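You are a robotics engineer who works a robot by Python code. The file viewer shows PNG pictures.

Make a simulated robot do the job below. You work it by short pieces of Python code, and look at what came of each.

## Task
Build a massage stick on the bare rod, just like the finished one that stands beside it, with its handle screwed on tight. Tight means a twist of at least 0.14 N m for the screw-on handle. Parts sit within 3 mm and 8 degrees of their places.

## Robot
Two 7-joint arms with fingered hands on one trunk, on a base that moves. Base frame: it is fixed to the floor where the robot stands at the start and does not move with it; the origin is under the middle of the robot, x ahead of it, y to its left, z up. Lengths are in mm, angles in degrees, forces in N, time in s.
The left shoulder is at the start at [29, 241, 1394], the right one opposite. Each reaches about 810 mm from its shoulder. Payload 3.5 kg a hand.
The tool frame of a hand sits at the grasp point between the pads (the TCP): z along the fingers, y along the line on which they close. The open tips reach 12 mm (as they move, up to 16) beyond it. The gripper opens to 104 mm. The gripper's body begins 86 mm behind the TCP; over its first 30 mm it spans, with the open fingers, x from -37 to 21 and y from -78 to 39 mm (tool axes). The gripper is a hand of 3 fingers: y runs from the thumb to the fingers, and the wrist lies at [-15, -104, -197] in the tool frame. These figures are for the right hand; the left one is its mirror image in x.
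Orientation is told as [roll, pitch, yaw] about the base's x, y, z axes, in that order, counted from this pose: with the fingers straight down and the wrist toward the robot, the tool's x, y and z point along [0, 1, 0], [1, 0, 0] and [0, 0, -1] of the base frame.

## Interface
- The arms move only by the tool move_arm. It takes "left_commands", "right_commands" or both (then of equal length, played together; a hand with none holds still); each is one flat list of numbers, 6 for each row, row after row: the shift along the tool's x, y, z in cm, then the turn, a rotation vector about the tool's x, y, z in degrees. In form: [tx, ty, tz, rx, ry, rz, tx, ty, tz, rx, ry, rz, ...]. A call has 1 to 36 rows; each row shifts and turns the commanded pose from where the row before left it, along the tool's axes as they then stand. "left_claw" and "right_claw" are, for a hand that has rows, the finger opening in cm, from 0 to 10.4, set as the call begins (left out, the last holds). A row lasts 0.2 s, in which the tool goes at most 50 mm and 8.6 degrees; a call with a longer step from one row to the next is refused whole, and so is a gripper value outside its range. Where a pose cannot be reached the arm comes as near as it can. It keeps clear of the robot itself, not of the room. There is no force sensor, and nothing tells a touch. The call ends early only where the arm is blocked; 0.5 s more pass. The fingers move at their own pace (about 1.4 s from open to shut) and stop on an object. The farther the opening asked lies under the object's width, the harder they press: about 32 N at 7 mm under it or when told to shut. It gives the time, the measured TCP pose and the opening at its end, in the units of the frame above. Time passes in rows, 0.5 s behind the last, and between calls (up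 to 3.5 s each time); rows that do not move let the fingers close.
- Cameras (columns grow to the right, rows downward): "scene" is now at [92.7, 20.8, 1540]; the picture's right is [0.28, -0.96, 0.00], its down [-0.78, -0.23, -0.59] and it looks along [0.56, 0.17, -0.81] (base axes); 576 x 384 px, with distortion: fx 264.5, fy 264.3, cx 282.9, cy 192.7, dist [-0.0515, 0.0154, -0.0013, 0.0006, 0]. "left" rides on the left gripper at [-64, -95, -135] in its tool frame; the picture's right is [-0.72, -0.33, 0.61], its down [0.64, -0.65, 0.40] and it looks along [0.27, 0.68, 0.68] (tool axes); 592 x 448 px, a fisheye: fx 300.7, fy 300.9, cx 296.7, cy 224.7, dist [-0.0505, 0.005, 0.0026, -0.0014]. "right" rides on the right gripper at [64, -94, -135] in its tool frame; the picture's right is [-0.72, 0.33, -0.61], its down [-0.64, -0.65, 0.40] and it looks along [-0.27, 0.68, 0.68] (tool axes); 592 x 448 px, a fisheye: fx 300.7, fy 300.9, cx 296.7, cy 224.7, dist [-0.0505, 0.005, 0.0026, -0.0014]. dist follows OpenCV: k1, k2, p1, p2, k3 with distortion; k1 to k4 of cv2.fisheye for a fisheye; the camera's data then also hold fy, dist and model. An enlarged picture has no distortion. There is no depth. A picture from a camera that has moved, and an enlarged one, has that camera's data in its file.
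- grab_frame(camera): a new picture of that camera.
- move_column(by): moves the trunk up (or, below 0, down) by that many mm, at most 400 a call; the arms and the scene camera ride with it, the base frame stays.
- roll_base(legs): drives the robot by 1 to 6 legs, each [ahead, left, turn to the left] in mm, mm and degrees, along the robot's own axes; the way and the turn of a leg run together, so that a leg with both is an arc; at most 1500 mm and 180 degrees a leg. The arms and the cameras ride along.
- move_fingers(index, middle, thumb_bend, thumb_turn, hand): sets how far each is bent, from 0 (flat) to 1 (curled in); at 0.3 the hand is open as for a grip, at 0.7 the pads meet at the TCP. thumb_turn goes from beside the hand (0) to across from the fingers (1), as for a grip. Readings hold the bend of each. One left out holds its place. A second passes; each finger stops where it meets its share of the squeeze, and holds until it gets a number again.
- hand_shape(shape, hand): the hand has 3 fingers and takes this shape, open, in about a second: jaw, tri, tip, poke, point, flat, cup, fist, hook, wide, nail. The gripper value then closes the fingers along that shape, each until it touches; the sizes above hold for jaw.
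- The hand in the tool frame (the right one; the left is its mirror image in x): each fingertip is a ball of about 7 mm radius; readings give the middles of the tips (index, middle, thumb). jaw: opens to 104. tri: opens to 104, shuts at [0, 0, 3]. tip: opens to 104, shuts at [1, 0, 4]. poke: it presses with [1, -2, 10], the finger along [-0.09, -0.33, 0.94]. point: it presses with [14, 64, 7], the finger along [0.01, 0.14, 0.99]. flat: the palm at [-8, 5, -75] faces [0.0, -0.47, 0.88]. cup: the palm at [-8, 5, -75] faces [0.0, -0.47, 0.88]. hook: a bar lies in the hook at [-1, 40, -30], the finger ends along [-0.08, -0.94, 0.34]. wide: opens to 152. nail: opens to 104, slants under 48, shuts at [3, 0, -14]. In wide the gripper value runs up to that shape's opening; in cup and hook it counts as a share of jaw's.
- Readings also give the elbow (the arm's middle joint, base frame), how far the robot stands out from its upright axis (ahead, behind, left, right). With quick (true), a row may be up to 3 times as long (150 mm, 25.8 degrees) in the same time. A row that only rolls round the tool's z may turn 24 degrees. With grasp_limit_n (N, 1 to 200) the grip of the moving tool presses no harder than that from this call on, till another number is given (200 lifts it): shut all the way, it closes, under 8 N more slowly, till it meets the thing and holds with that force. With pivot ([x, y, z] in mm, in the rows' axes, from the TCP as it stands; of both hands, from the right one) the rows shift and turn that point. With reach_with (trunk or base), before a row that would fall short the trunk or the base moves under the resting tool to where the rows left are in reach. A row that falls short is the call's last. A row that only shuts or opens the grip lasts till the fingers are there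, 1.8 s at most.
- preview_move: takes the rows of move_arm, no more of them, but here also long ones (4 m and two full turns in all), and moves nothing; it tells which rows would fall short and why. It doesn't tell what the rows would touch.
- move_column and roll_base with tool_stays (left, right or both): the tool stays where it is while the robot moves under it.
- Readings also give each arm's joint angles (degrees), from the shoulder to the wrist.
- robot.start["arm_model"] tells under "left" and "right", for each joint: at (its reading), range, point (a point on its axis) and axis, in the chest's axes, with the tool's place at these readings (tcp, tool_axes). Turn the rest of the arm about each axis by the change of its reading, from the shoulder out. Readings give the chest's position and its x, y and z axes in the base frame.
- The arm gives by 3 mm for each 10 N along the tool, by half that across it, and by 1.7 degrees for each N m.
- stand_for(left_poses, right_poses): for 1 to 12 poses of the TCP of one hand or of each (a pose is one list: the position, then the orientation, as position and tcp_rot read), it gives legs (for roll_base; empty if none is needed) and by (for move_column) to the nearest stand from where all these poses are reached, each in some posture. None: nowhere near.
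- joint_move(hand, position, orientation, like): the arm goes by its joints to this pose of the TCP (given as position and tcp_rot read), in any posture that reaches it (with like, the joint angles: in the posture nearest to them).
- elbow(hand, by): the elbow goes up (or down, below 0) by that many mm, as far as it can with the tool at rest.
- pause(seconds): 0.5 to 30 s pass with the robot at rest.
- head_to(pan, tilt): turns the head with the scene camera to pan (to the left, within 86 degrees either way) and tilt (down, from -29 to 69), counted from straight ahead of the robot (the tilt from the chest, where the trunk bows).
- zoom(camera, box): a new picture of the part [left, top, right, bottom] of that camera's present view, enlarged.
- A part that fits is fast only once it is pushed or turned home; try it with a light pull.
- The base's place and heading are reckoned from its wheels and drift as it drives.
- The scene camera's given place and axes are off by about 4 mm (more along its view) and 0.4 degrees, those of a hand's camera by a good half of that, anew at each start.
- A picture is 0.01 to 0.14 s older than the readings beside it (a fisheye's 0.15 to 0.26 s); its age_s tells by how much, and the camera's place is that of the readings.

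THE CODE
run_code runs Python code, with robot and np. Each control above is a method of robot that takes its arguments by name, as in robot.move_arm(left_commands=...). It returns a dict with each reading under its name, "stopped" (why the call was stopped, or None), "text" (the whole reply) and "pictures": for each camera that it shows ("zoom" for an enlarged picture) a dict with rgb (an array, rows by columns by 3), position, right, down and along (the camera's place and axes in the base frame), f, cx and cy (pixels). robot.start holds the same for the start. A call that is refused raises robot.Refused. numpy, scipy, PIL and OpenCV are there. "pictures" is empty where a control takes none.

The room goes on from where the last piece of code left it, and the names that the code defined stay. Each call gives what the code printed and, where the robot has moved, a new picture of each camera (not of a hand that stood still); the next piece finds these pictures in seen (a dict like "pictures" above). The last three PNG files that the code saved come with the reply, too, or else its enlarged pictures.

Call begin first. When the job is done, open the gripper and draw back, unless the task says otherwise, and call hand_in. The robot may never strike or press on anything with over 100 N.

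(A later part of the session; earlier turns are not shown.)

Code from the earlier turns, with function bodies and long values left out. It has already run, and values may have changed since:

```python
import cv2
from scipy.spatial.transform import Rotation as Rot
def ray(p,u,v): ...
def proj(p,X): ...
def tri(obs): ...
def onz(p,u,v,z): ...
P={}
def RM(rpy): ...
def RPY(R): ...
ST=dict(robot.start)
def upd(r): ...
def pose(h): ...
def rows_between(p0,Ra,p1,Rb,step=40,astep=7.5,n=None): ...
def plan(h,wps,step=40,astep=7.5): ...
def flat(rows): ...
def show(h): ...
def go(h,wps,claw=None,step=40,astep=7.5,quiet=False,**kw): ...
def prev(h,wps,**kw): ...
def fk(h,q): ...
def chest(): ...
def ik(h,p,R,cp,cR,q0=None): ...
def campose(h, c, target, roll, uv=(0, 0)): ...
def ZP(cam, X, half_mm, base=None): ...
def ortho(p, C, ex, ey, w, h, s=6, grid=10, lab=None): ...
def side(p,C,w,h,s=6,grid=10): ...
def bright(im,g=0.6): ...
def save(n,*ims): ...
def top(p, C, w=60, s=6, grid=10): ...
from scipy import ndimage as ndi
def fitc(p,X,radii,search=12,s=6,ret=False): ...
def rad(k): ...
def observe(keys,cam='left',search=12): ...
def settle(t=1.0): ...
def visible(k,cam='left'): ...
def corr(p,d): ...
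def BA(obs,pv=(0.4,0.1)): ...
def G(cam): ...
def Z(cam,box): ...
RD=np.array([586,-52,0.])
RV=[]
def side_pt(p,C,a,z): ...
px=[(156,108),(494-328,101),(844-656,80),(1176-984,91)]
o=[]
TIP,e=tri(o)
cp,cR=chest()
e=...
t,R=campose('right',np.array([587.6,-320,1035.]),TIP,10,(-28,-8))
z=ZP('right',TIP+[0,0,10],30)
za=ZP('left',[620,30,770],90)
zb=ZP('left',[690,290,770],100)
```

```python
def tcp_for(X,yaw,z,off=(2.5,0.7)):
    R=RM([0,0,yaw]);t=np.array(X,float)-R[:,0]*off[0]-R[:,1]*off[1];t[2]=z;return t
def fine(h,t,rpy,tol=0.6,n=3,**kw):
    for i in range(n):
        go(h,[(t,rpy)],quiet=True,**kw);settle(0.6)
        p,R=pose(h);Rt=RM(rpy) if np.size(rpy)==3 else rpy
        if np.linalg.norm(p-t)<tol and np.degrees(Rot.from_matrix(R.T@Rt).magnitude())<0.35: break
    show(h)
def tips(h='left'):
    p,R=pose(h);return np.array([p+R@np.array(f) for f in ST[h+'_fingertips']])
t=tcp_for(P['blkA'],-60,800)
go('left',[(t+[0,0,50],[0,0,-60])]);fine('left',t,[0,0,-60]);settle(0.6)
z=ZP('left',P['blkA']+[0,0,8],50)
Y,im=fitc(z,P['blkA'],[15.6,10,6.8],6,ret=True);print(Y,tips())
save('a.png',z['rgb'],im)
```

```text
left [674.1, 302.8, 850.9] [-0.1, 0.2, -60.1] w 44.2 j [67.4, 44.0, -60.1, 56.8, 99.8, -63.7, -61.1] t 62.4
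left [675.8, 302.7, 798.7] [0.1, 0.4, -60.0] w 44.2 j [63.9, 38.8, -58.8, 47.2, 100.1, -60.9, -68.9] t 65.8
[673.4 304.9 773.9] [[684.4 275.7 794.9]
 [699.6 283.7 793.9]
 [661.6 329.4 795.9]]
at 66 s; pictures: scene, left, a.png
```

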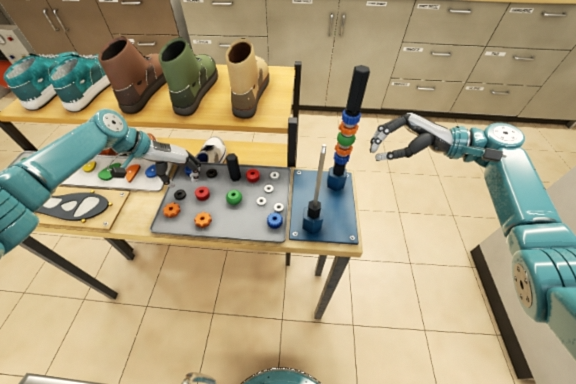

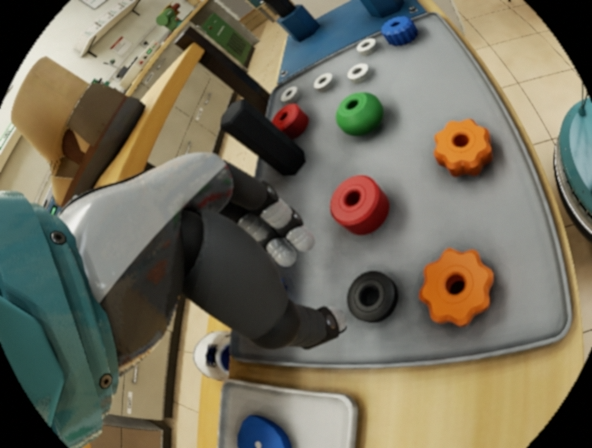

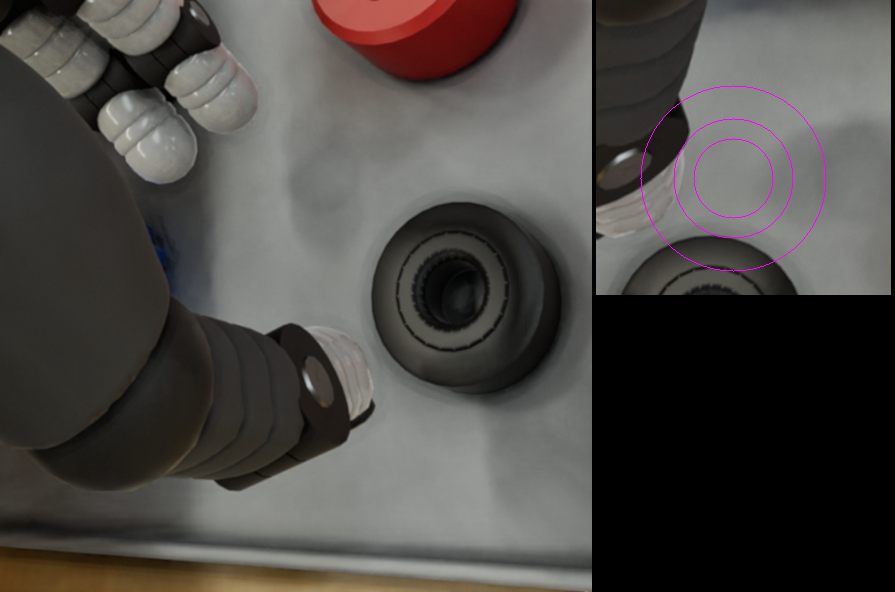

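```python
zs=Z('scene',[160,155,256,219])
p=G('left');print(onz(p,369,294,774))
go('left',[(pose('left')[0]+[0,0,30],None,15),([650,330,890],[0,0,-20])]);settle(1.2)
zb=ZP('left',[680,280,770],120)
save('a.png',zs['rgb'],bright(top(zb,[670,290,774],200,4),.7))
```

```text
[648.4 307.7 774. ]
left [651.4, 329.4, 890.6] [0.2, -0.4, -19.9] w 44.2 j [65.4, 62.1, -64.8, 90.9, 70.2, -49.1, 8.1] t 68.6
at 70 s; pictures: scene, left, a.png
```

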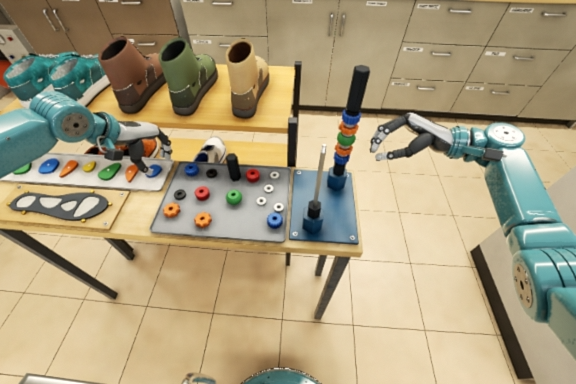

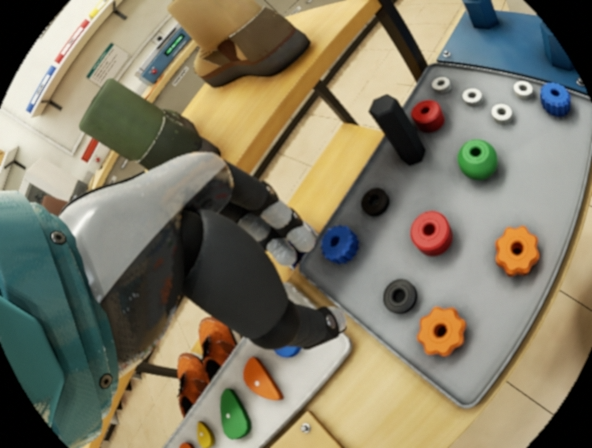

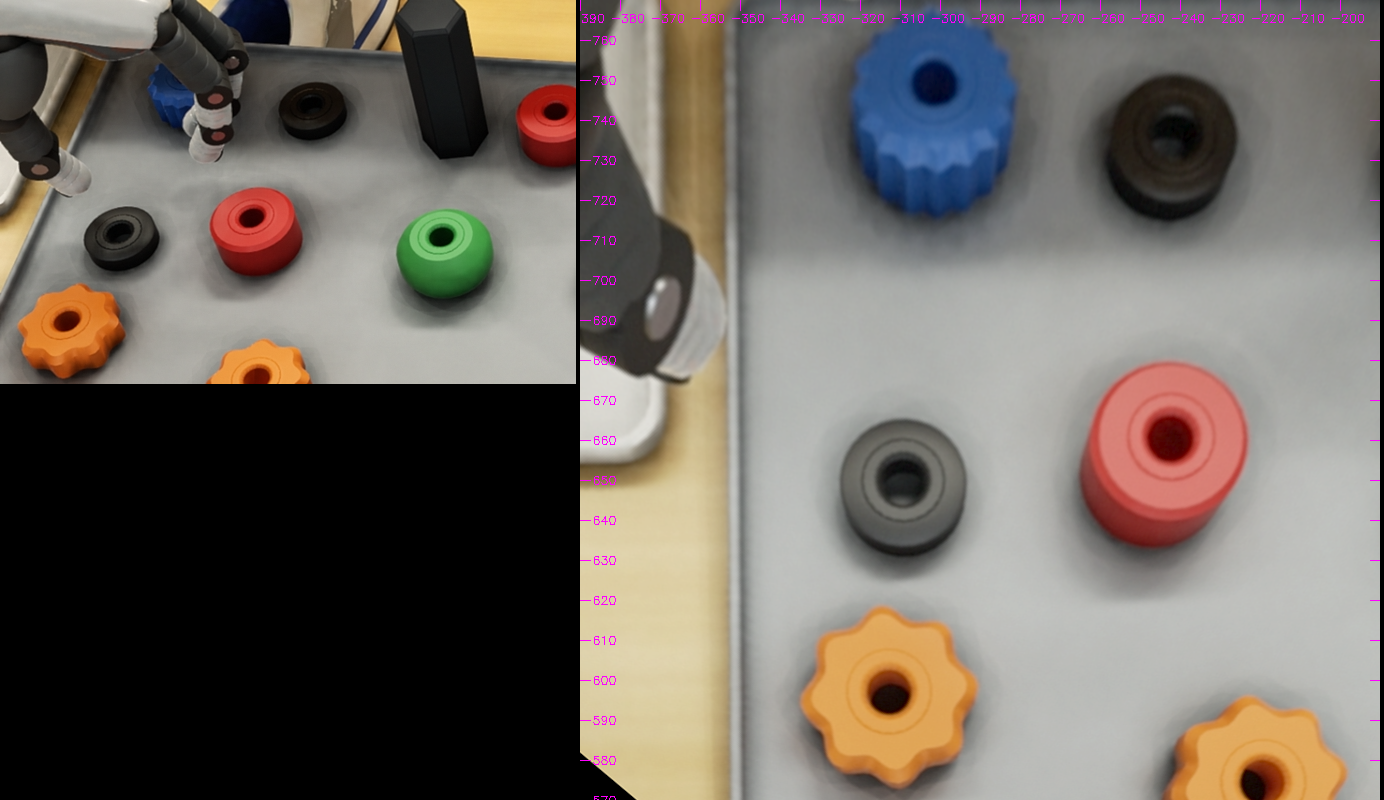

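```python
P['blkA']=np.array([649.3,309.3,773.9])
t=tcp_for(P['blkA'],-35,800)
go('left',[(t+[0,0,40],[0,0,-35])],quiet=True);go('left',[(t,[0,0,-35])],step=10,quiet=True);settle(1.0);show('left')
z=ZP('left',P['blkA']+[0,0,8],50)
Y,im=fitc(z,P['blkA'],[15.6,10,6.8],6,ret=True);print(Y,tips())
save('a.png',z['rgb'],im)
```

```text
left [648.4, 307.7, 800.2] [0.4, 0.0, -35.0] w 44.2 j [58.9, 53.9, -67.4, 76.6, 83.6, -39.9, -21.7] t 73.2
[648.3 308.6 773.9] [[667.8 286.8 796.6]
 [678.1 300.5 795.7]
 [624.4 325.9 797.2]]
at 73 s; pictures: scene, left, a.png
```

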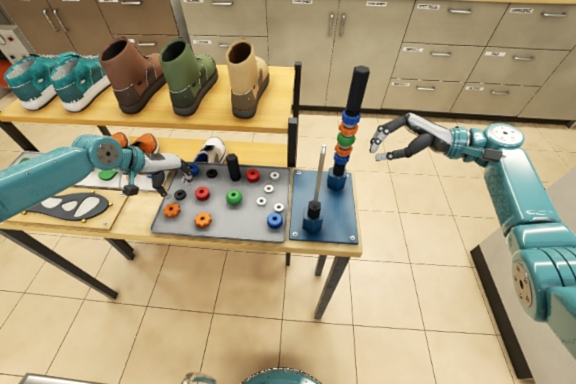

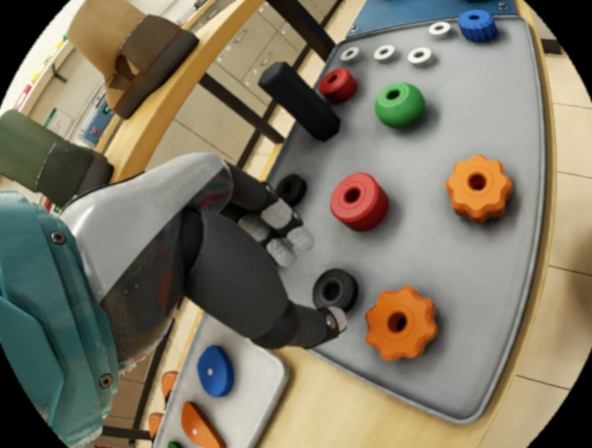

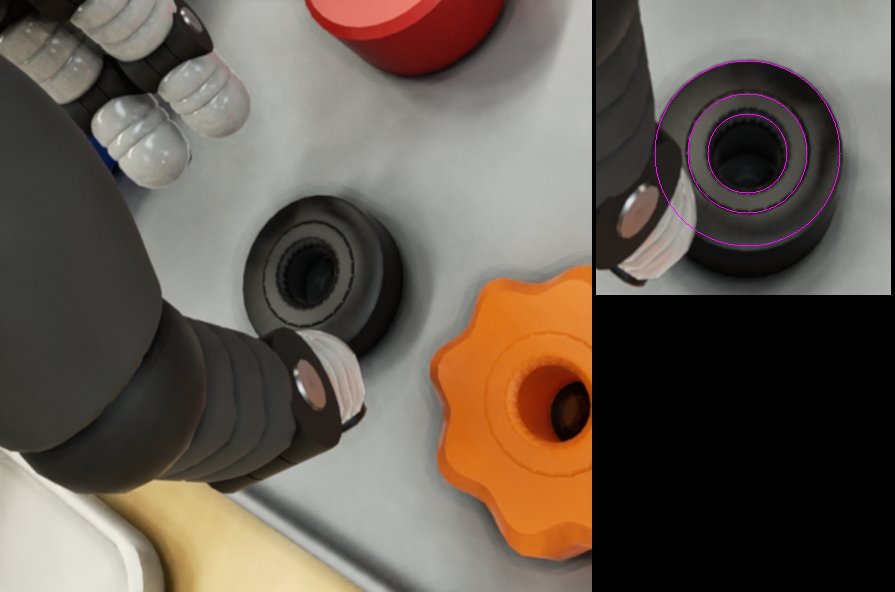

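```python
def rel(h,dxyz=(0,0,0),drot=(0,0,0),n=1,claw=None,**kw):
    # shift in base axes (mm), turn in tool axes (deg)
    R=pose(h)[1];row=list(R.T@np.array(dxyz,float)/n/10)+list(np.array(drot,float)/n)
    a={h+'_commands':flat([row]*n)}
    if claw is not None:a[h+'_claw']=claw
    return upd(robot.move_arm(**a,**kw))
P['blkA']=Y.copy()
t=tcp_for(P['blkA'],-35,784)
go('left',[(t,[0,0,-35])],step=6,quiet=True);settle(0.6);show('left')
z0=pose('left')[0][2]
for i in range(1,8):
    rel('left',[0,0,-1.5]);settle(0.5);p=pose('left')[0];print(z0-1.5*i,p,ST['left_tcp_rot'],ST['left_fingertips'])
    if p[2]-(z0-1.5*i)>1.2: break
```

```text
left [646.6, 307.6, 785.1] [-0.3, 0.0, -35.0] w 44.2 j [57.3, 52.6, -67.1, 74.1, 85.1, -38.8, -24.2] t 74.6
783.6 [647.8 307.6 782. ] [-0.4, 0.0, -34.9] [[-6.0, 27.9, 3.6], [11.1, 28.5, 4.6], [1.1, -30.1, 3.0]]
782.1 [647.2 309.4 782.3] [-0.3, 0.0, -35.0] [[-6.0, 27.9, 3.6], [11.1, 28.5, 4.6], [1.1, -30.1, 3.0]]
780.6 [646.5 308.  778.8] [-0.4, 0.1, -35.0] [[-6.0, 27.9, 3.6], [11.1, 28.5, 4.6], [1.1, -30.1, 3.0]]
779.1 [646.6 308.9 778.7] [-0.4, 0.1, -34.9] [[-6.0, 27.9, 3.6], [11.1, 28.5, 4.6], [1.1, -30.1, 3.0]]
777.6 [647.4 307.6 775.6] [-0.3, 0.0, -35.0] [[-6.0, 27.9, 3.6], [11.1, 28.5, 4.6], [1.1, -30.1, 3.0]]
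776.1 [647.6 307.6 775.3] [-0.3, -0.1, -34.9] [[-6.0, 27.9, 3.6], [11.1, 28.5, 4.6], [1.1, -30.1, 3.0]]
774.6 [647.8 307.3 775.8] [-0.3, -0.1, -34.9] [[-6.0, 27.9, 3.6], [11.1, 28.5, 4.6], [1.1, -30.1, 3.0]]
at 81 s; pictures: scene, left
```

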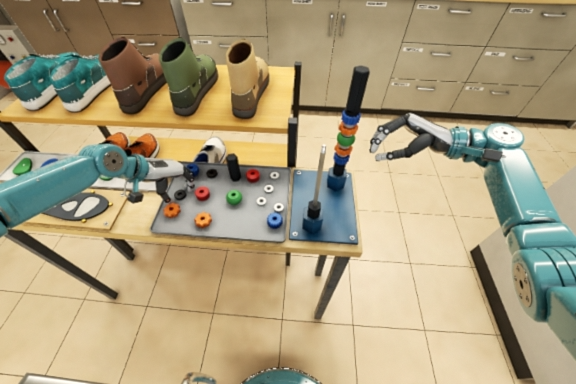

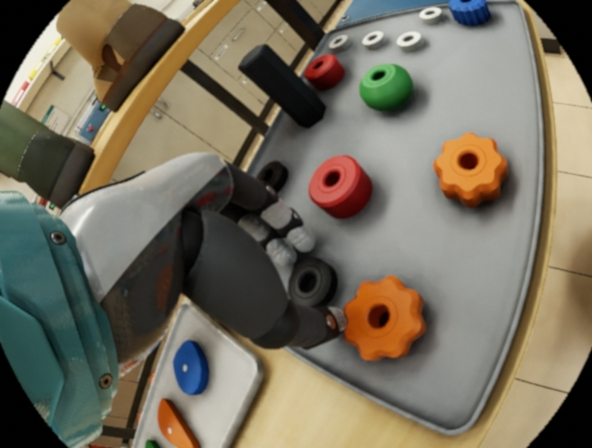

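```python
def gray(p): return cv2.cvtColor(np.ascontiguousarray(p['rgb']),cv2.COLOR_RGB2GRAY).astype(np.float32)
def shift(a,b):
    M=np.eye(2,3,dtype=np.float32)
    (dx,dy),_=cv2.phaseCorrelate(a.copy(),b.copy(),cv2.createHanningWindow(a.shape[::-1],cv2.CV_32F));M[:,2]=dx,dy
    try: cv2.findTransformECC(a,b,M,cv2.MOTION_TRANSLATION,(3,50,1e-5),None,5)
    except Exception as e: pass
    return M[:,2]
box=[430,120,530,220]
a=gray(Z('left',box));zs=[]
for i in range(5):
    rel('left',[0,0,1.0]);settle(0.7);b=gray(Z('left',box));print(i+1,np.round(shift(a,b),2).tolist(),pose('left')[0]);a=b
```

```text
1 [-0.5699999928474426, 2.130000114440918] [647.6 308.5 776.3]
2 [-4.449999809265137, -0.17000000178813934] [647.2 305.5 775.6]
3 [-3.240000009536743, -1.1699999570846558] [647.  305.6 775.8]
4 [2.9600000381469727, 4.909999847412109] [645.8 308.  777.2]
5 [0.49000000953674316, 3.4600000381469727] [646.3 307.9 778.9]
at 88 s; pictures: scene, 239_zoom.png, 242_zoom.png, 245_zoom.png
```

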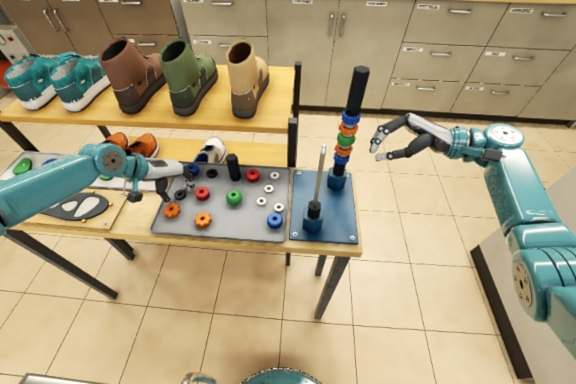

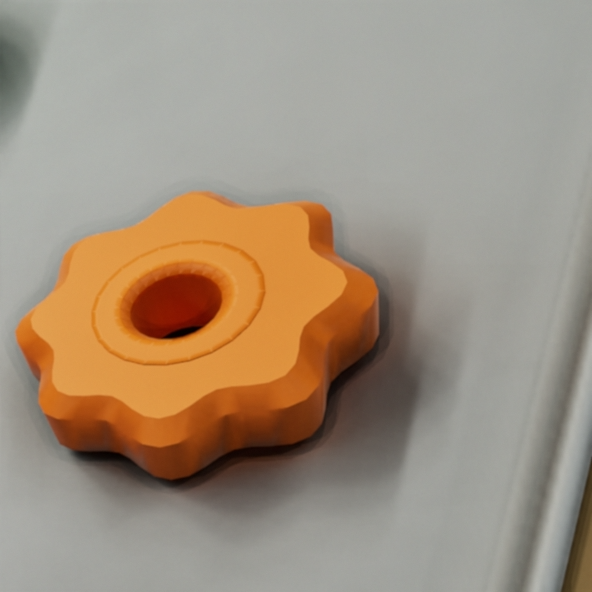

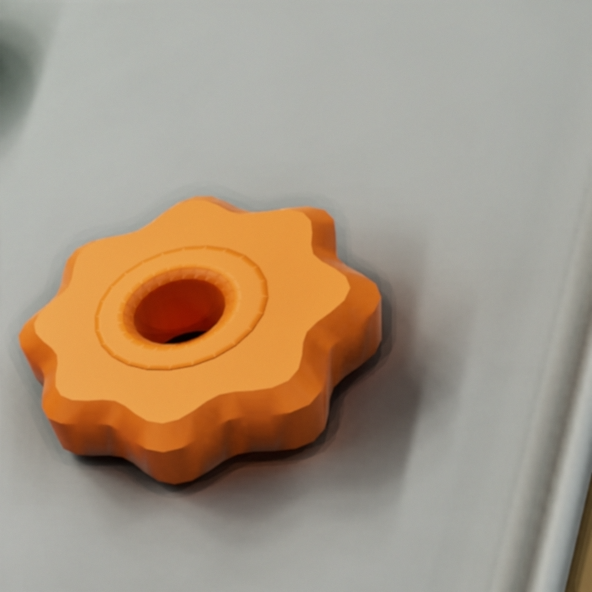

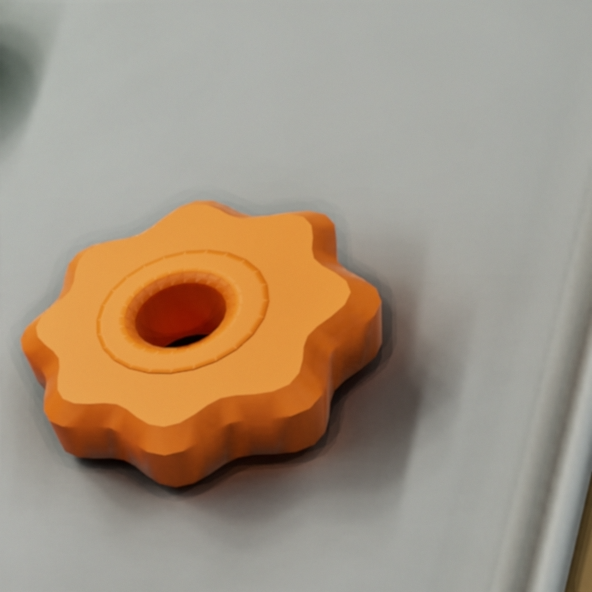

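```python
CMD={'left':(np.array([647.0,307.6,778.6]),RM([-0.3,0,-34.95])),'right':pose('right')}
RES=[]
def plan(h,wps,step=40,astep=7.5):
    p,R=CMD[h];rows=[]
    for w in wps:
        p1=np.array(w[0],float);R1_=R if w[1] is None else (RM(w[1]) if np.size(w[1])==3 else w[1])
        rows+=rows_between(p,R,p1,R1_,w[2] if len(w)>2 else step,astep);p,R=p1,R1_
    return rows
def apply_rows(h,rows):
    p,R=CMD[h]
    for r in rows:
        p=p+R@np.array(r[:3])*10;R=R@Rot.from_rotvec(np.radians(r[3:])).as_matrix()
    CMD[h]=(p,R)
def resid(h):
    p,R=pose(h);return p-CMD[h][0],np.degrees(Rot.from_matrix(R@CMD[h][1].T).as_rotvec())
def show(h):
    a,b=resid(h);print(h,ST[h+'_position'],ST[h+'_tcp_rot'],'res',a,b,'w',ST[h+'_width'],'j',np.round(ST[h+'_joint angles']).astype(int).tolist(),'t',ST['clock'])
class Stop(Exception): pass
def send(h,rows,claw=None,**kw):
    for i in range(0,len(rows),36):
        a={h+'_commands':flat(rows[i:i+36])}
        if claw is not None: a[h+'_claw']=claw
        r=upd(robot.move_arm(**a,**kw));apply_rows(h,rows[i:i+36])
        if r.get('stopped') or np.linalg.norm(resid(h)[0])>12:
            print(r['text']);show(h);CMD[h]=pose(h);raise Stop()
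    return r
def go(h,wps,claw=None,step=40,astep=7.5,quiet=False,wait=0,**kw):
    r=send(h,plan(h,wps,step,astep),claw,**kw)
    if wait: settle(wait)
    if not quiet: show(h)
    return r
def rel(h,d,step=10,**kw): return go(h,[(CMD[h][0]+np.array(d,float),None)],step=step,**kw)
def grip(h,w,lim=None,n=1):
    kw={} if lim is None else dict(grasp_limit_n=lim)
    r=send(h,[[0]*6]*n,claw=w,**kw);return r
go('left',[(tcp_for(P['blkA'],-35,776.8),[0,0,-35])],wait=0.5)
grip('left',0,10);settle(0.8);show('left');print(ST['left_fingertips'],ST['left_bend'])
z=ZP('left',P['blkA'],40);save('a.png',bright(z['rgb']))
```

```text
left [646.1, 307.9, 776.8] [0.1, 0.5, -35.0] res [-0.2  0.9  0. ] [ 0.4  0.4 -0. ] w 43.0 j [57, 52, -67, 74, 84, -38, -24] t 88.8
left [646.2, 307.8, 776.9] [0.0, 0.3, -35.0] res [-0.1  0.8  0.1] [ 0.2  0.2 -0. ] w 24.5 j [57, 52, -67, 74, 84, -38, -24] t 90.7
[[-6.4, 17.3, 3.5], [11.0, 21.2, 4.3], [0.8, -20.6, 2.1]] [0.61, 0.59, 0.6, 1.0]
at 91 s; pictures: scene, left, a.png
```

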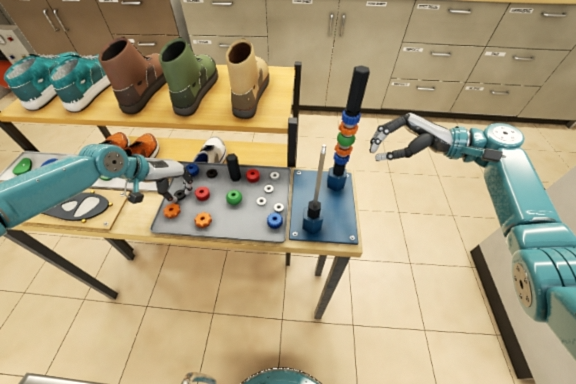

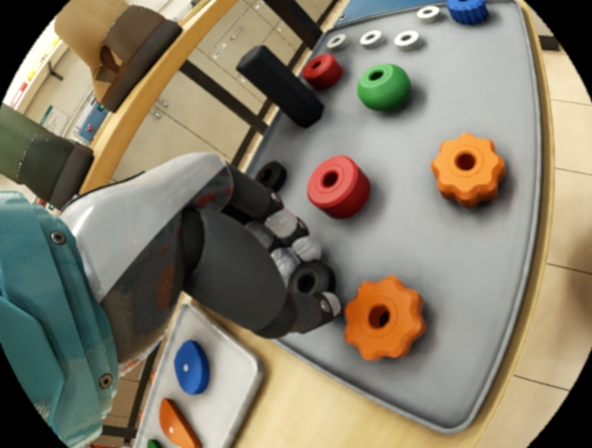

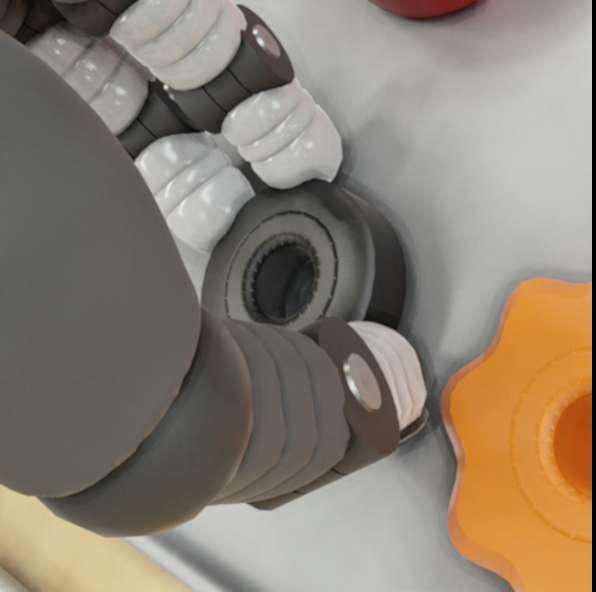

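```python
rel('left',[0,0,16],step=6,wait=0.8);print(ST['left_fingertips'])
z=ZP('left',pose('left')[0],35);zs=ZP('scene',pose('left')[0],30);zr=ZP('right',pose('left')[0],30)
save('a.png',bright(z['rgb']),bright(zs['rgb']));save('b.png',bright(zr['rgb']))
```

```text
left [645.9, 307.6, 791.7] [0.2, 0.4, -35.0] res [-0.4  0.6 -1.1] [ 0.4  0.2 -0. ] w 24.5 j [58, 53, -67, 76, 83, -40, -22] t 92.4
[[-6.4, 17.3, 3.5], [11.0, 21.2, 4.3], [-1.8, -20.2, 2.8]]
at 92 s; pictures: scene, left, a.png, b.png
```

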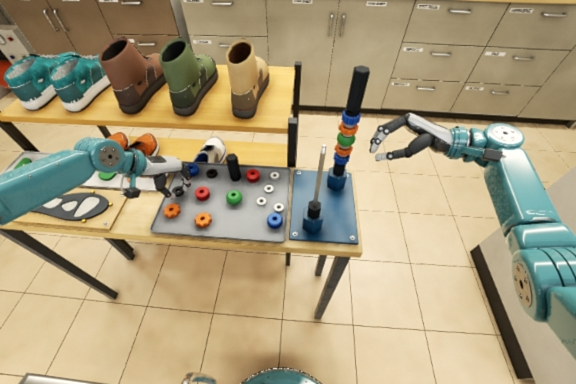

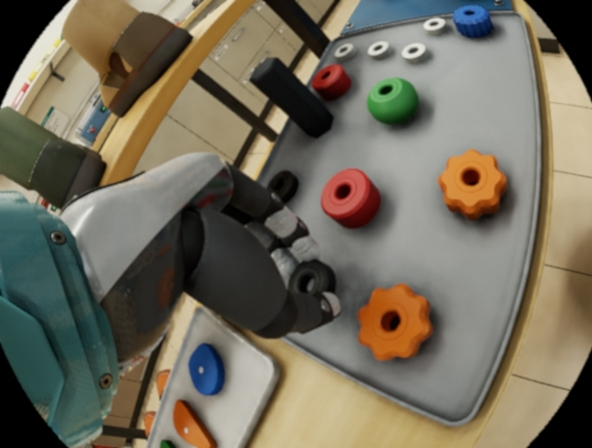

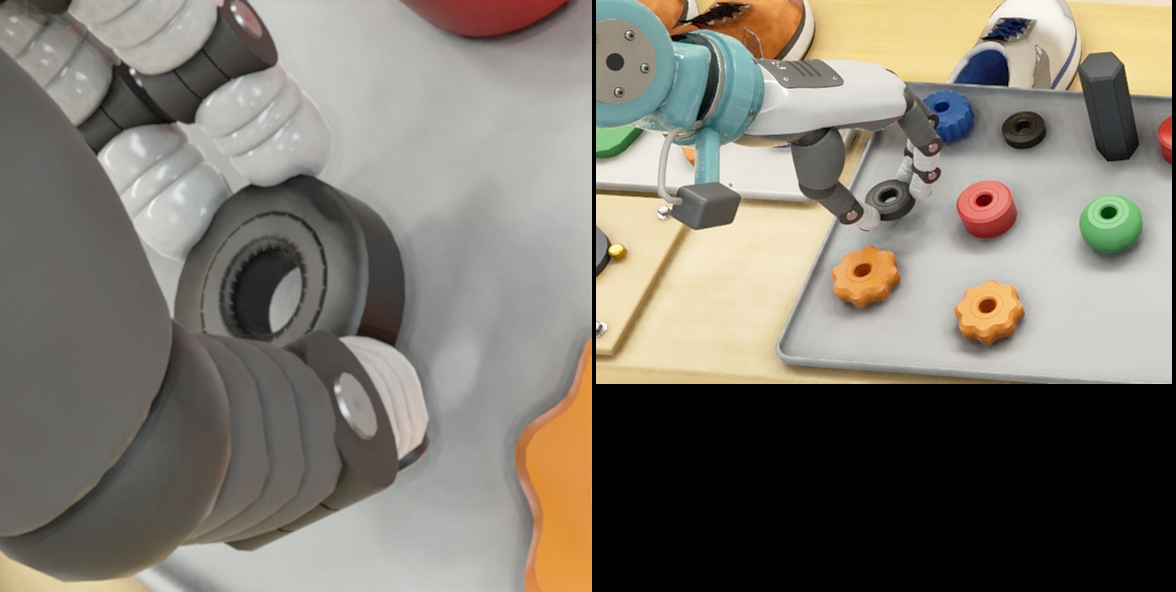

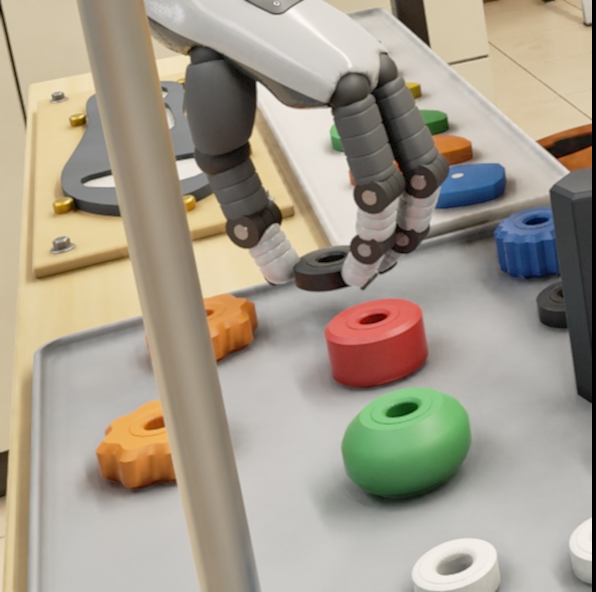

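```python
from scipy.optimize import minimize
def gradmaps(p,sig=1.2):
    im=np.log(p['rgb'].astype(np.float32)+12)
    return np.stack([ndi.gaussian_filter(im[...,c],sig,order=(0,1)) for c in range(3)]),np.stack([ndi.gaussian_filter(im[...,c],sig,order=(1,0)) for c in range(3)])
TH=np.linspace(0,2*np.pi,90,endpoint=False)
def circ(C,tilt,r,dz=0):
    M=Rot.from_rotvec(np.radians([tilt[0],tilt[1],0])).as_matrix()
    return np.array(C)+(np.stack([r*np.cos(TH),r*np.sin(TH),dz+0*TH],1))@M.T
def cscore(p,gm,C,tilt,radii):
    s=0
    for r in radii:
        r,dz=(r,0) if np.isscalar(r) else r
        uv=proj(p,circ(C,tilt,r,dz));t=np.roll(uv,-1,0)-np.roll(uv,1,0);t/=np.linalg.norm(t,axis=1,keepdims=True)
        gx=np.stack([ndi.map_coordinates(g,uv[:,::-1].T,order=1) for g in gm[0]]);gy=np.stack([ndi.map_coordinates(g,uv[:,::-1].T,order=1) for g in gm[1]])
        gn=np.sqrt(((gx*t[:,1]-gy*t[:,0])**2).sum(0));gt=np.sqrt(((gx*t[:,0]+gy*t[:,1])**2).sum(0))
        s+=np.sqrt(np.maximum(gn-1.5*gt,0)+1e-5).mean()
    return s
def fit3(p,C0,radii,sp=(3,3,3,8,8),n=40,seed=0):
    rng=np.random.default_rng(seed);g1=gradmaps(p,3.0);g2=gradmaps(p,1.3);sp=np.array(sp,float)
    x0=np.r_[C0,0,0];c=x0+rng.normal(size=(1200,5))*sp
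    sc=np.array([cscore(p,g1,x[:3],x[3:],radii) for x in c]);best=[]
    for x in c[np.argsort(-sc)[:6]]:
        for g in(g1,g2):
            x=minimize(lambda x:-cscore(p,g,x[:3],x[3:],radii),x,method='Nelder-Mead',options=dict(initial_simplex=np.vstack([x,x+np.diag([.7,.7,.7,3,3])]),xatol=.05,fatol=1e-4,maxfev=400)).x
        best.append((cscore(p,g2,x[:3],x[3:],radii),x))
    best.sort(key=lambda a:-a[0]);x=best[0][1];im=bright(p['rgb'],.7).copy()
    for r in radii:
        r,dz=(r,0) if np.isscalar(r) else r
        for u,v in proj(p,circ(x[:3],x[3:],r,dz))[::2]: cv2.circle(im,(int(round(u)),int(round(v))),1,(255,0,255),-1)
    return x,im,[(round(s,3),b) for s,b in best[:3]]
t,R=pose('left')
x,im,b=fit3(z,t+R@[2.5,0,2],[15.6,10,6.8]);print(b,R.T@(x[:3]-t));save('a.png',im)
```

```text
[(np.float64(0.939), array([648.1, 310.2, 793. ,   2.7,   5.4])), (np.float64(0.939), array([648.2, 310.2, 792.9,   3.2,   5.4])), (np.float64(0.871), array([652.5, 310.5, 787.9,  -0.1,   3. ]))] [ 3.4  0.3 -1.3]
at 92 s; pictures: a.png
```

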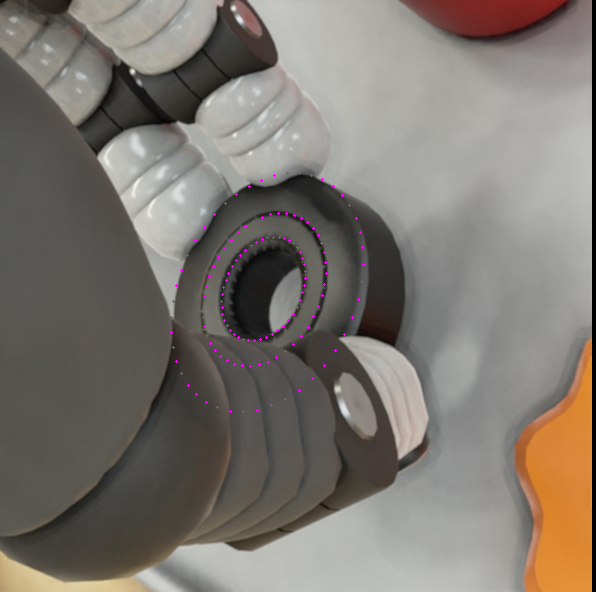

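```python
def inhand(x):
    t,R=pose('left');M=Rot.from_rotvec(np.radians([x[3],x[4],0])).as_matrix()
    return R.T@(x[:3]-t),R.T@M[:,2]
def place_pose(c_t,n_t,X,yaw=-34):
    R=RM([0,0,yaw]);n=R@n_t;ax=np.cross(n,[0,0,1]);R=Rot.from_rotvec(ax/ max(np.linalg.norm(ax),1e-9)*np.arcsin(np.linalg.norm(ax))).as_matrix()@R
    return np.array(X)-R@c_t,R
c_t,n_t=inhand(x)
t,R=place_pose(c_t,n_t,TIP+[0,0,9+12]);print(t,RPY(R))
go('left',[(CMD['left'][0]+[0,0,60],None,20),([620,250,950],None),([595,80,1075],R),(t+[0,0,20],R),(t,R,10)],step=30,wait=1.0)
def look(zc=12,w=60,s=9):
    C=TIP+[0,0,zc]
    zr=ZP('right',C,35);zl=ZP('left',C,35);return zr,zl,C
zr,zl,C=look()
save('a.png',bright(side(zr,C,64,64,9),.7),bright(side(zl,C,64,64,9),.7))
```

```text
[ 585.6  -58.  1050.9] [  1.1  -5.6 -34.1]
left [585.0, -58.9, 1049.1] [1.1, -5.6, -34.1] res [-0.6 -0.9 -1.8] [ 0.  0. -0.] w 23.5 j [89, 17, -72, 105, 53, -80, 50] t 98.4
at 98 s; pictures: scene, left, a.png
```

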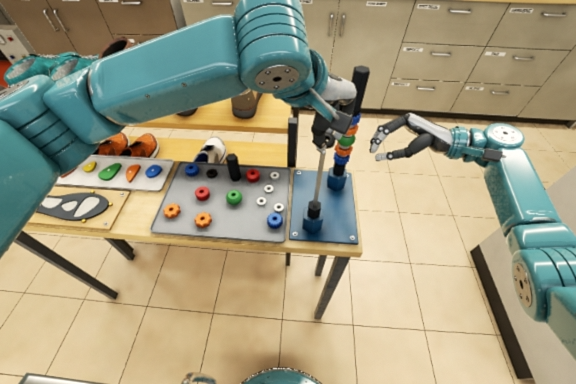

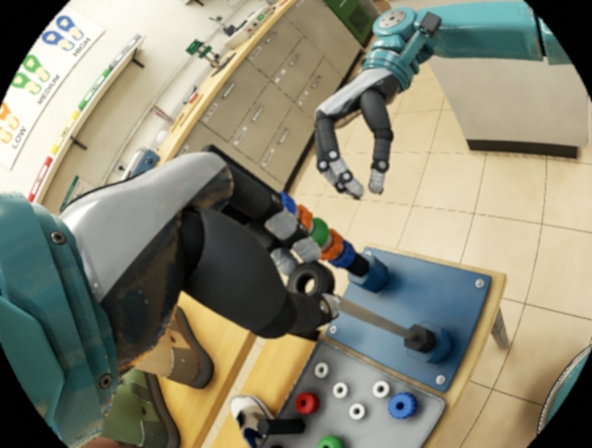

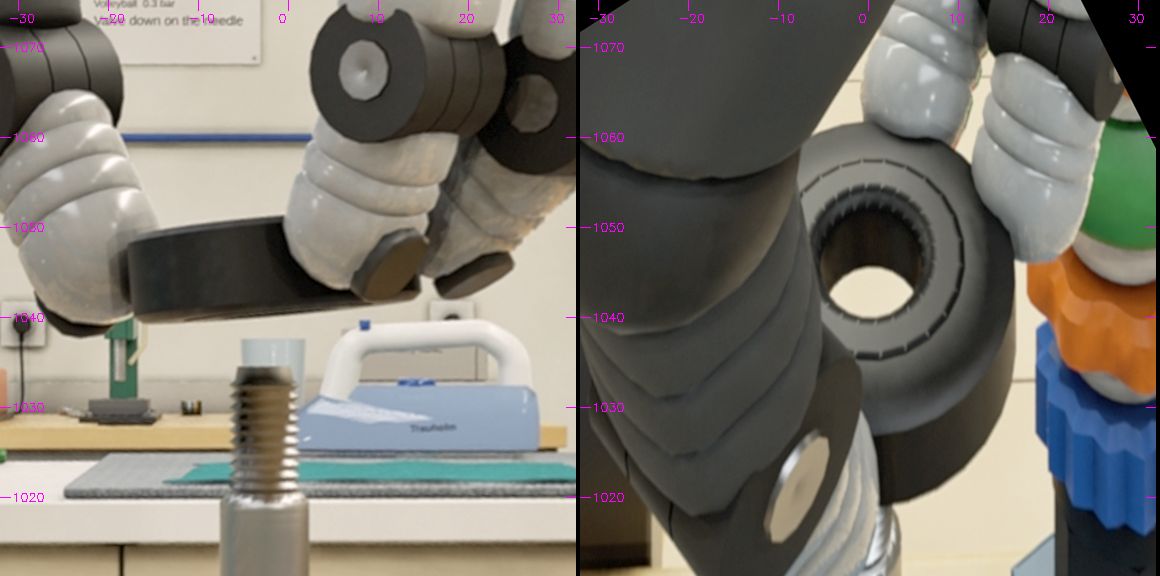

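```python
t,R=pose('left')
x,im,b=fit3(zl,t+R@[2.5,0,2],[15.6,10,6.8]);print(b,inhand(x));save('b.png',im)
c_t=np.array([3.0,0,0.5]);n_t=np.array([0,0,-1.])
t,R=place_pose(c_t,n_t,TIP+[0,0,9+8]);go('left',[(t,R)],wait=1.0)
zr,zl,C=look(6);zs=ZP('scene',C,30)
save('a.png',bright(side(zr,C,54,70,9),.7),bright(side(zl,C,44,70,9),.7),bright(side(zs,C,50,70,9),.7))
```

```text
[(np.float64(1.004), array([ 586.7,  -55.9, 1048.7,    2. ,   -5. ])), (np.float64(1.002), array([ 586.4,  -55.9, 1048.8,    5.1,   -5.1])), (np.float64(1.001), array([ 586.1,  -55.9, 1049. ,    5.2,   -4.9]))] (array([ 3.4, -0.3,  0.4]), array([-0.1,  0. , -1. ]))
left [584.0, -57.2, 1046.4] [0.0, -0.2, -34.1] res [-1.9  0.6 -2.4] [-0.1 -0.2 -0.1] w 24.1 j [90, 15, -72, 100, 58, -82, 47] t 100.1
at 100 s; pictures: scene, left, b.png, a.png
```

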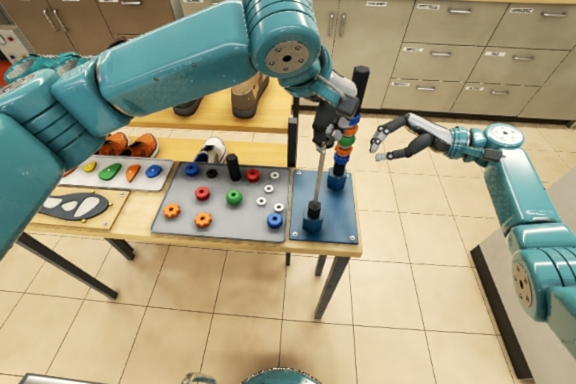

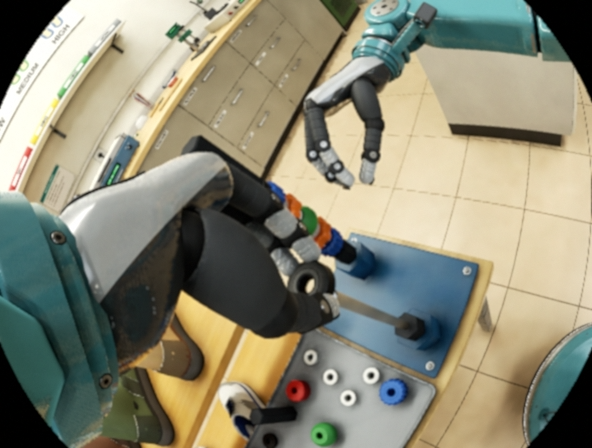

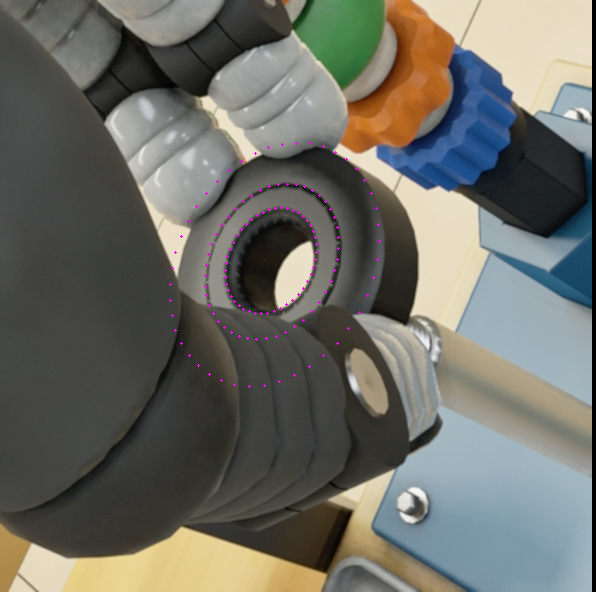

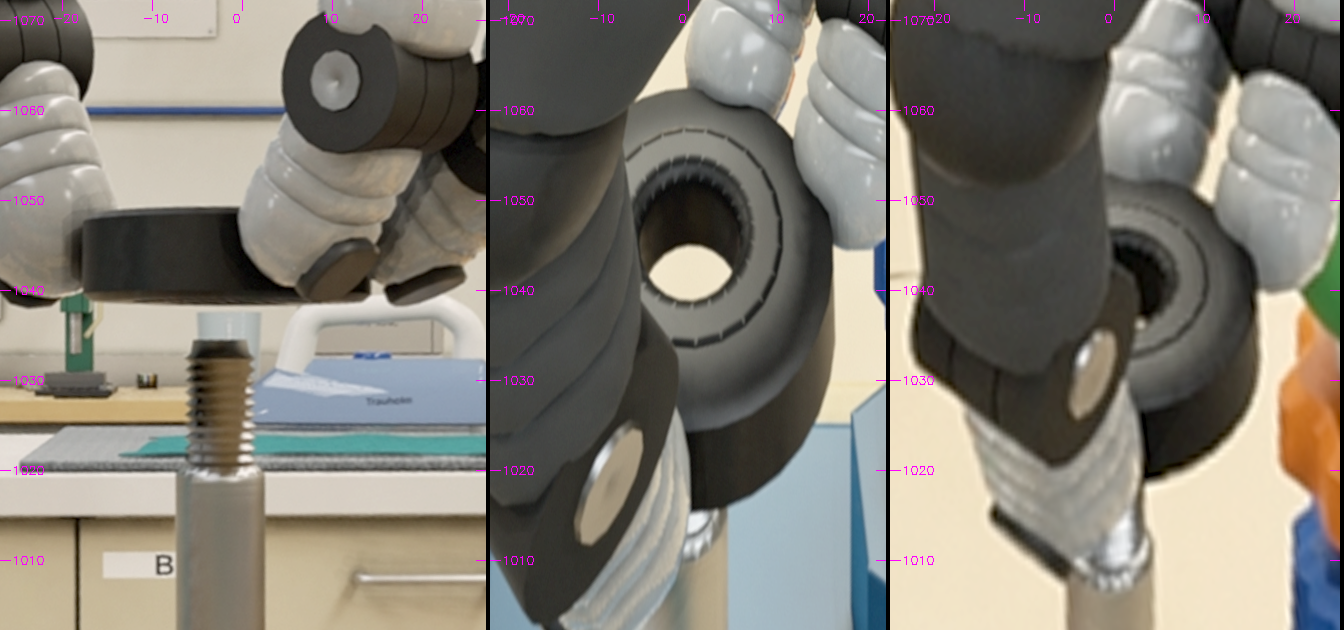

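```python
rel('left',[-0.6,0.9,0],quiet=True);rel('left',[0,0,-14],step=4,wait=0.8)
def chk(zc=0,name='a.png',h=70):
    C=TIP+[0,0,zc];zr=ZP('right',C,40);zl=ZP('left',C,40)
    save(name,bright(side(zr,C,70,h,8),.7),bright(side(zl,C,70,h,8),.7));return zr,zl
zr,zl=chk(-5)
```

```text
left [584.8, -57.3, 1034.5] [0.0, -0.2, -34.1] res [-0.5 -0.4 -0.3] [-0.1 -0.2 -0.1] w 24.1 j [89, 16, -72, 101, 57, -81, 47] t 102.5
at 103 s; pictures: scene, left, a.png
```

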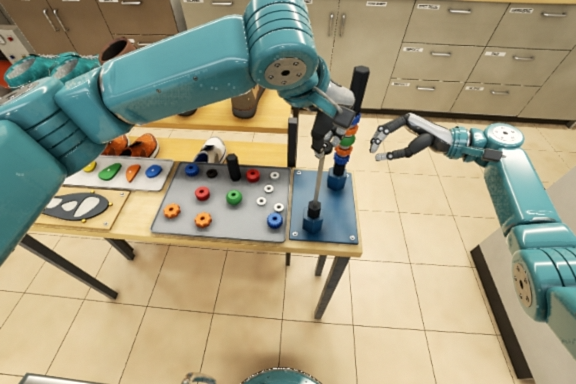

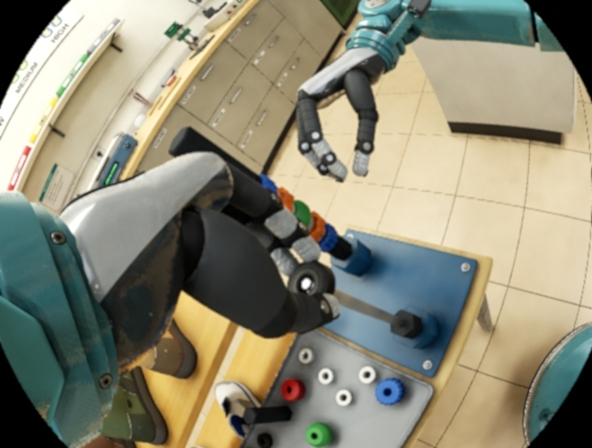

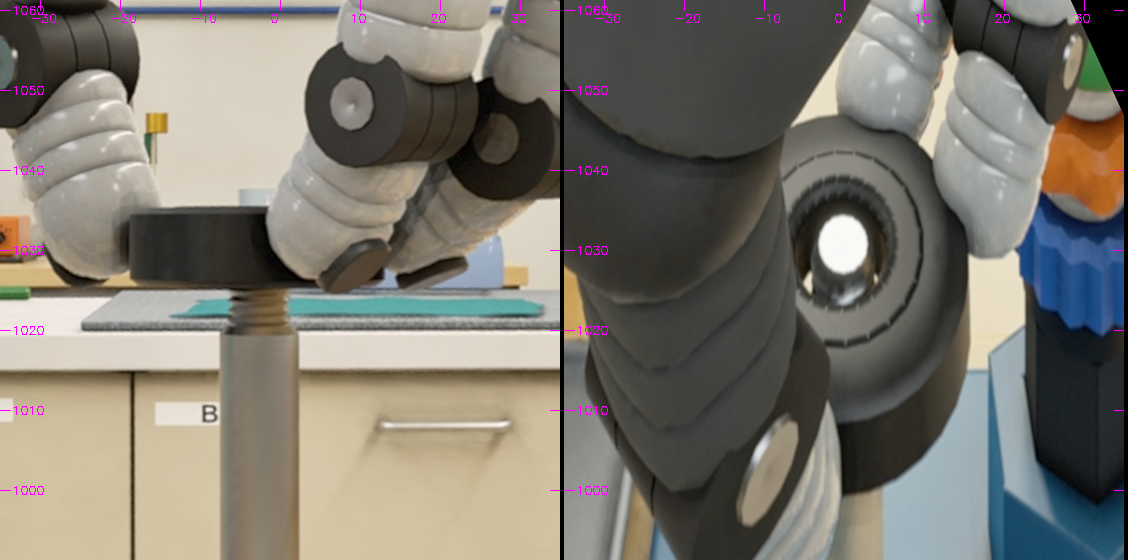

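```python
rel('left',[0,-0.2,-16],step=4,wait=0.6)
zr=ZP('right',TIP+[0,0,-15],40);i1=bright(side(zr,TIP+[0,0,-15],70,70,6),.7)
if resid('left')[0][2]<2.5:
    rel('left',[0,0,-42],step=7,wait=0.8)
C=TIP+[0,0,-20];zr=ZP('right',C,70);save('a.png',i1,bright(side(zr,C,120,130,5),.7))
```

```text
left [584.6, -57.0, 1016.0] [0.0, -0.2, -34.1] res [-0.7  0.1 -2.8] [-0.1 -0.2 -0.1] w 23.9 j [87, 16, -74, 101, 55, -80, 47] t 104.4
left [585.2, -57.4, 976.3] [0.0, -0.2, -34.1] res [-0.1 -0.3 -0.5] [-0.1 -0.2 -0.1] w 23.9 j [83, 17, -76, 101, 50, -76, 48] t 106.8
at 107 s; pictures: scene, left, a.png
```

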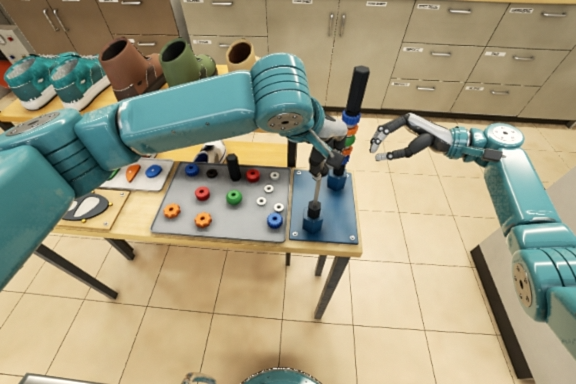

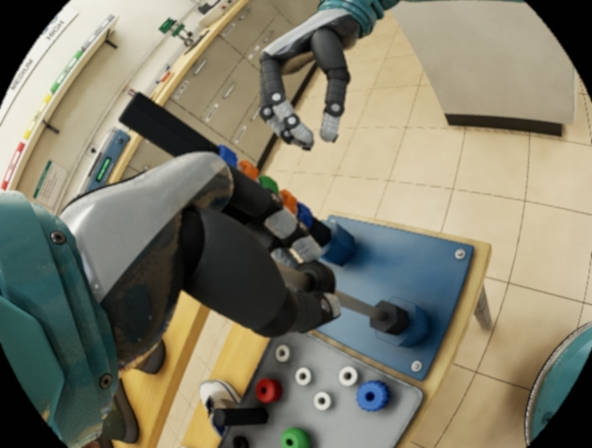

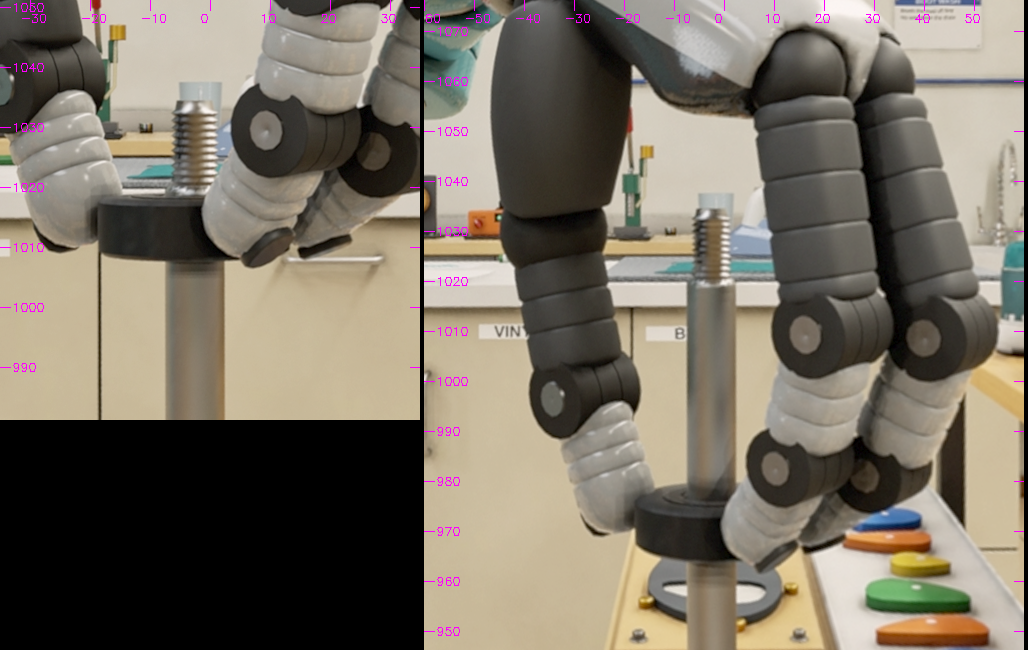

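```python
rel('left',[0,0,-10],step=5,quiet=True)
grip('left',4.6,n=3);settle(0.6)
go('left',[(np.r_[CMD['left'][0][:2],1075],None,20)],wait=0.6)
def stack(name='a.png'):
    pr=G('right');ims=[]
    for zc in(885,985):
        C=np.r_[TIP[:2],zc];z=ZP('right',C,62,pr);ims.append(bright(side(z,C,70,110,6),.7))
    save(name,*ims)
stack()
```

```text
left [584.5, -58.7, 1074.4] [0.0, -0.2, -34.1] res [-0.8 -1.6 -0.6] [-0.1 -0.2 -0.1] w 42.5 j [93, 15, -69, 99, 61, -84, 46] t 112.4
at 112 s; pictures: scene, left, a.png
```

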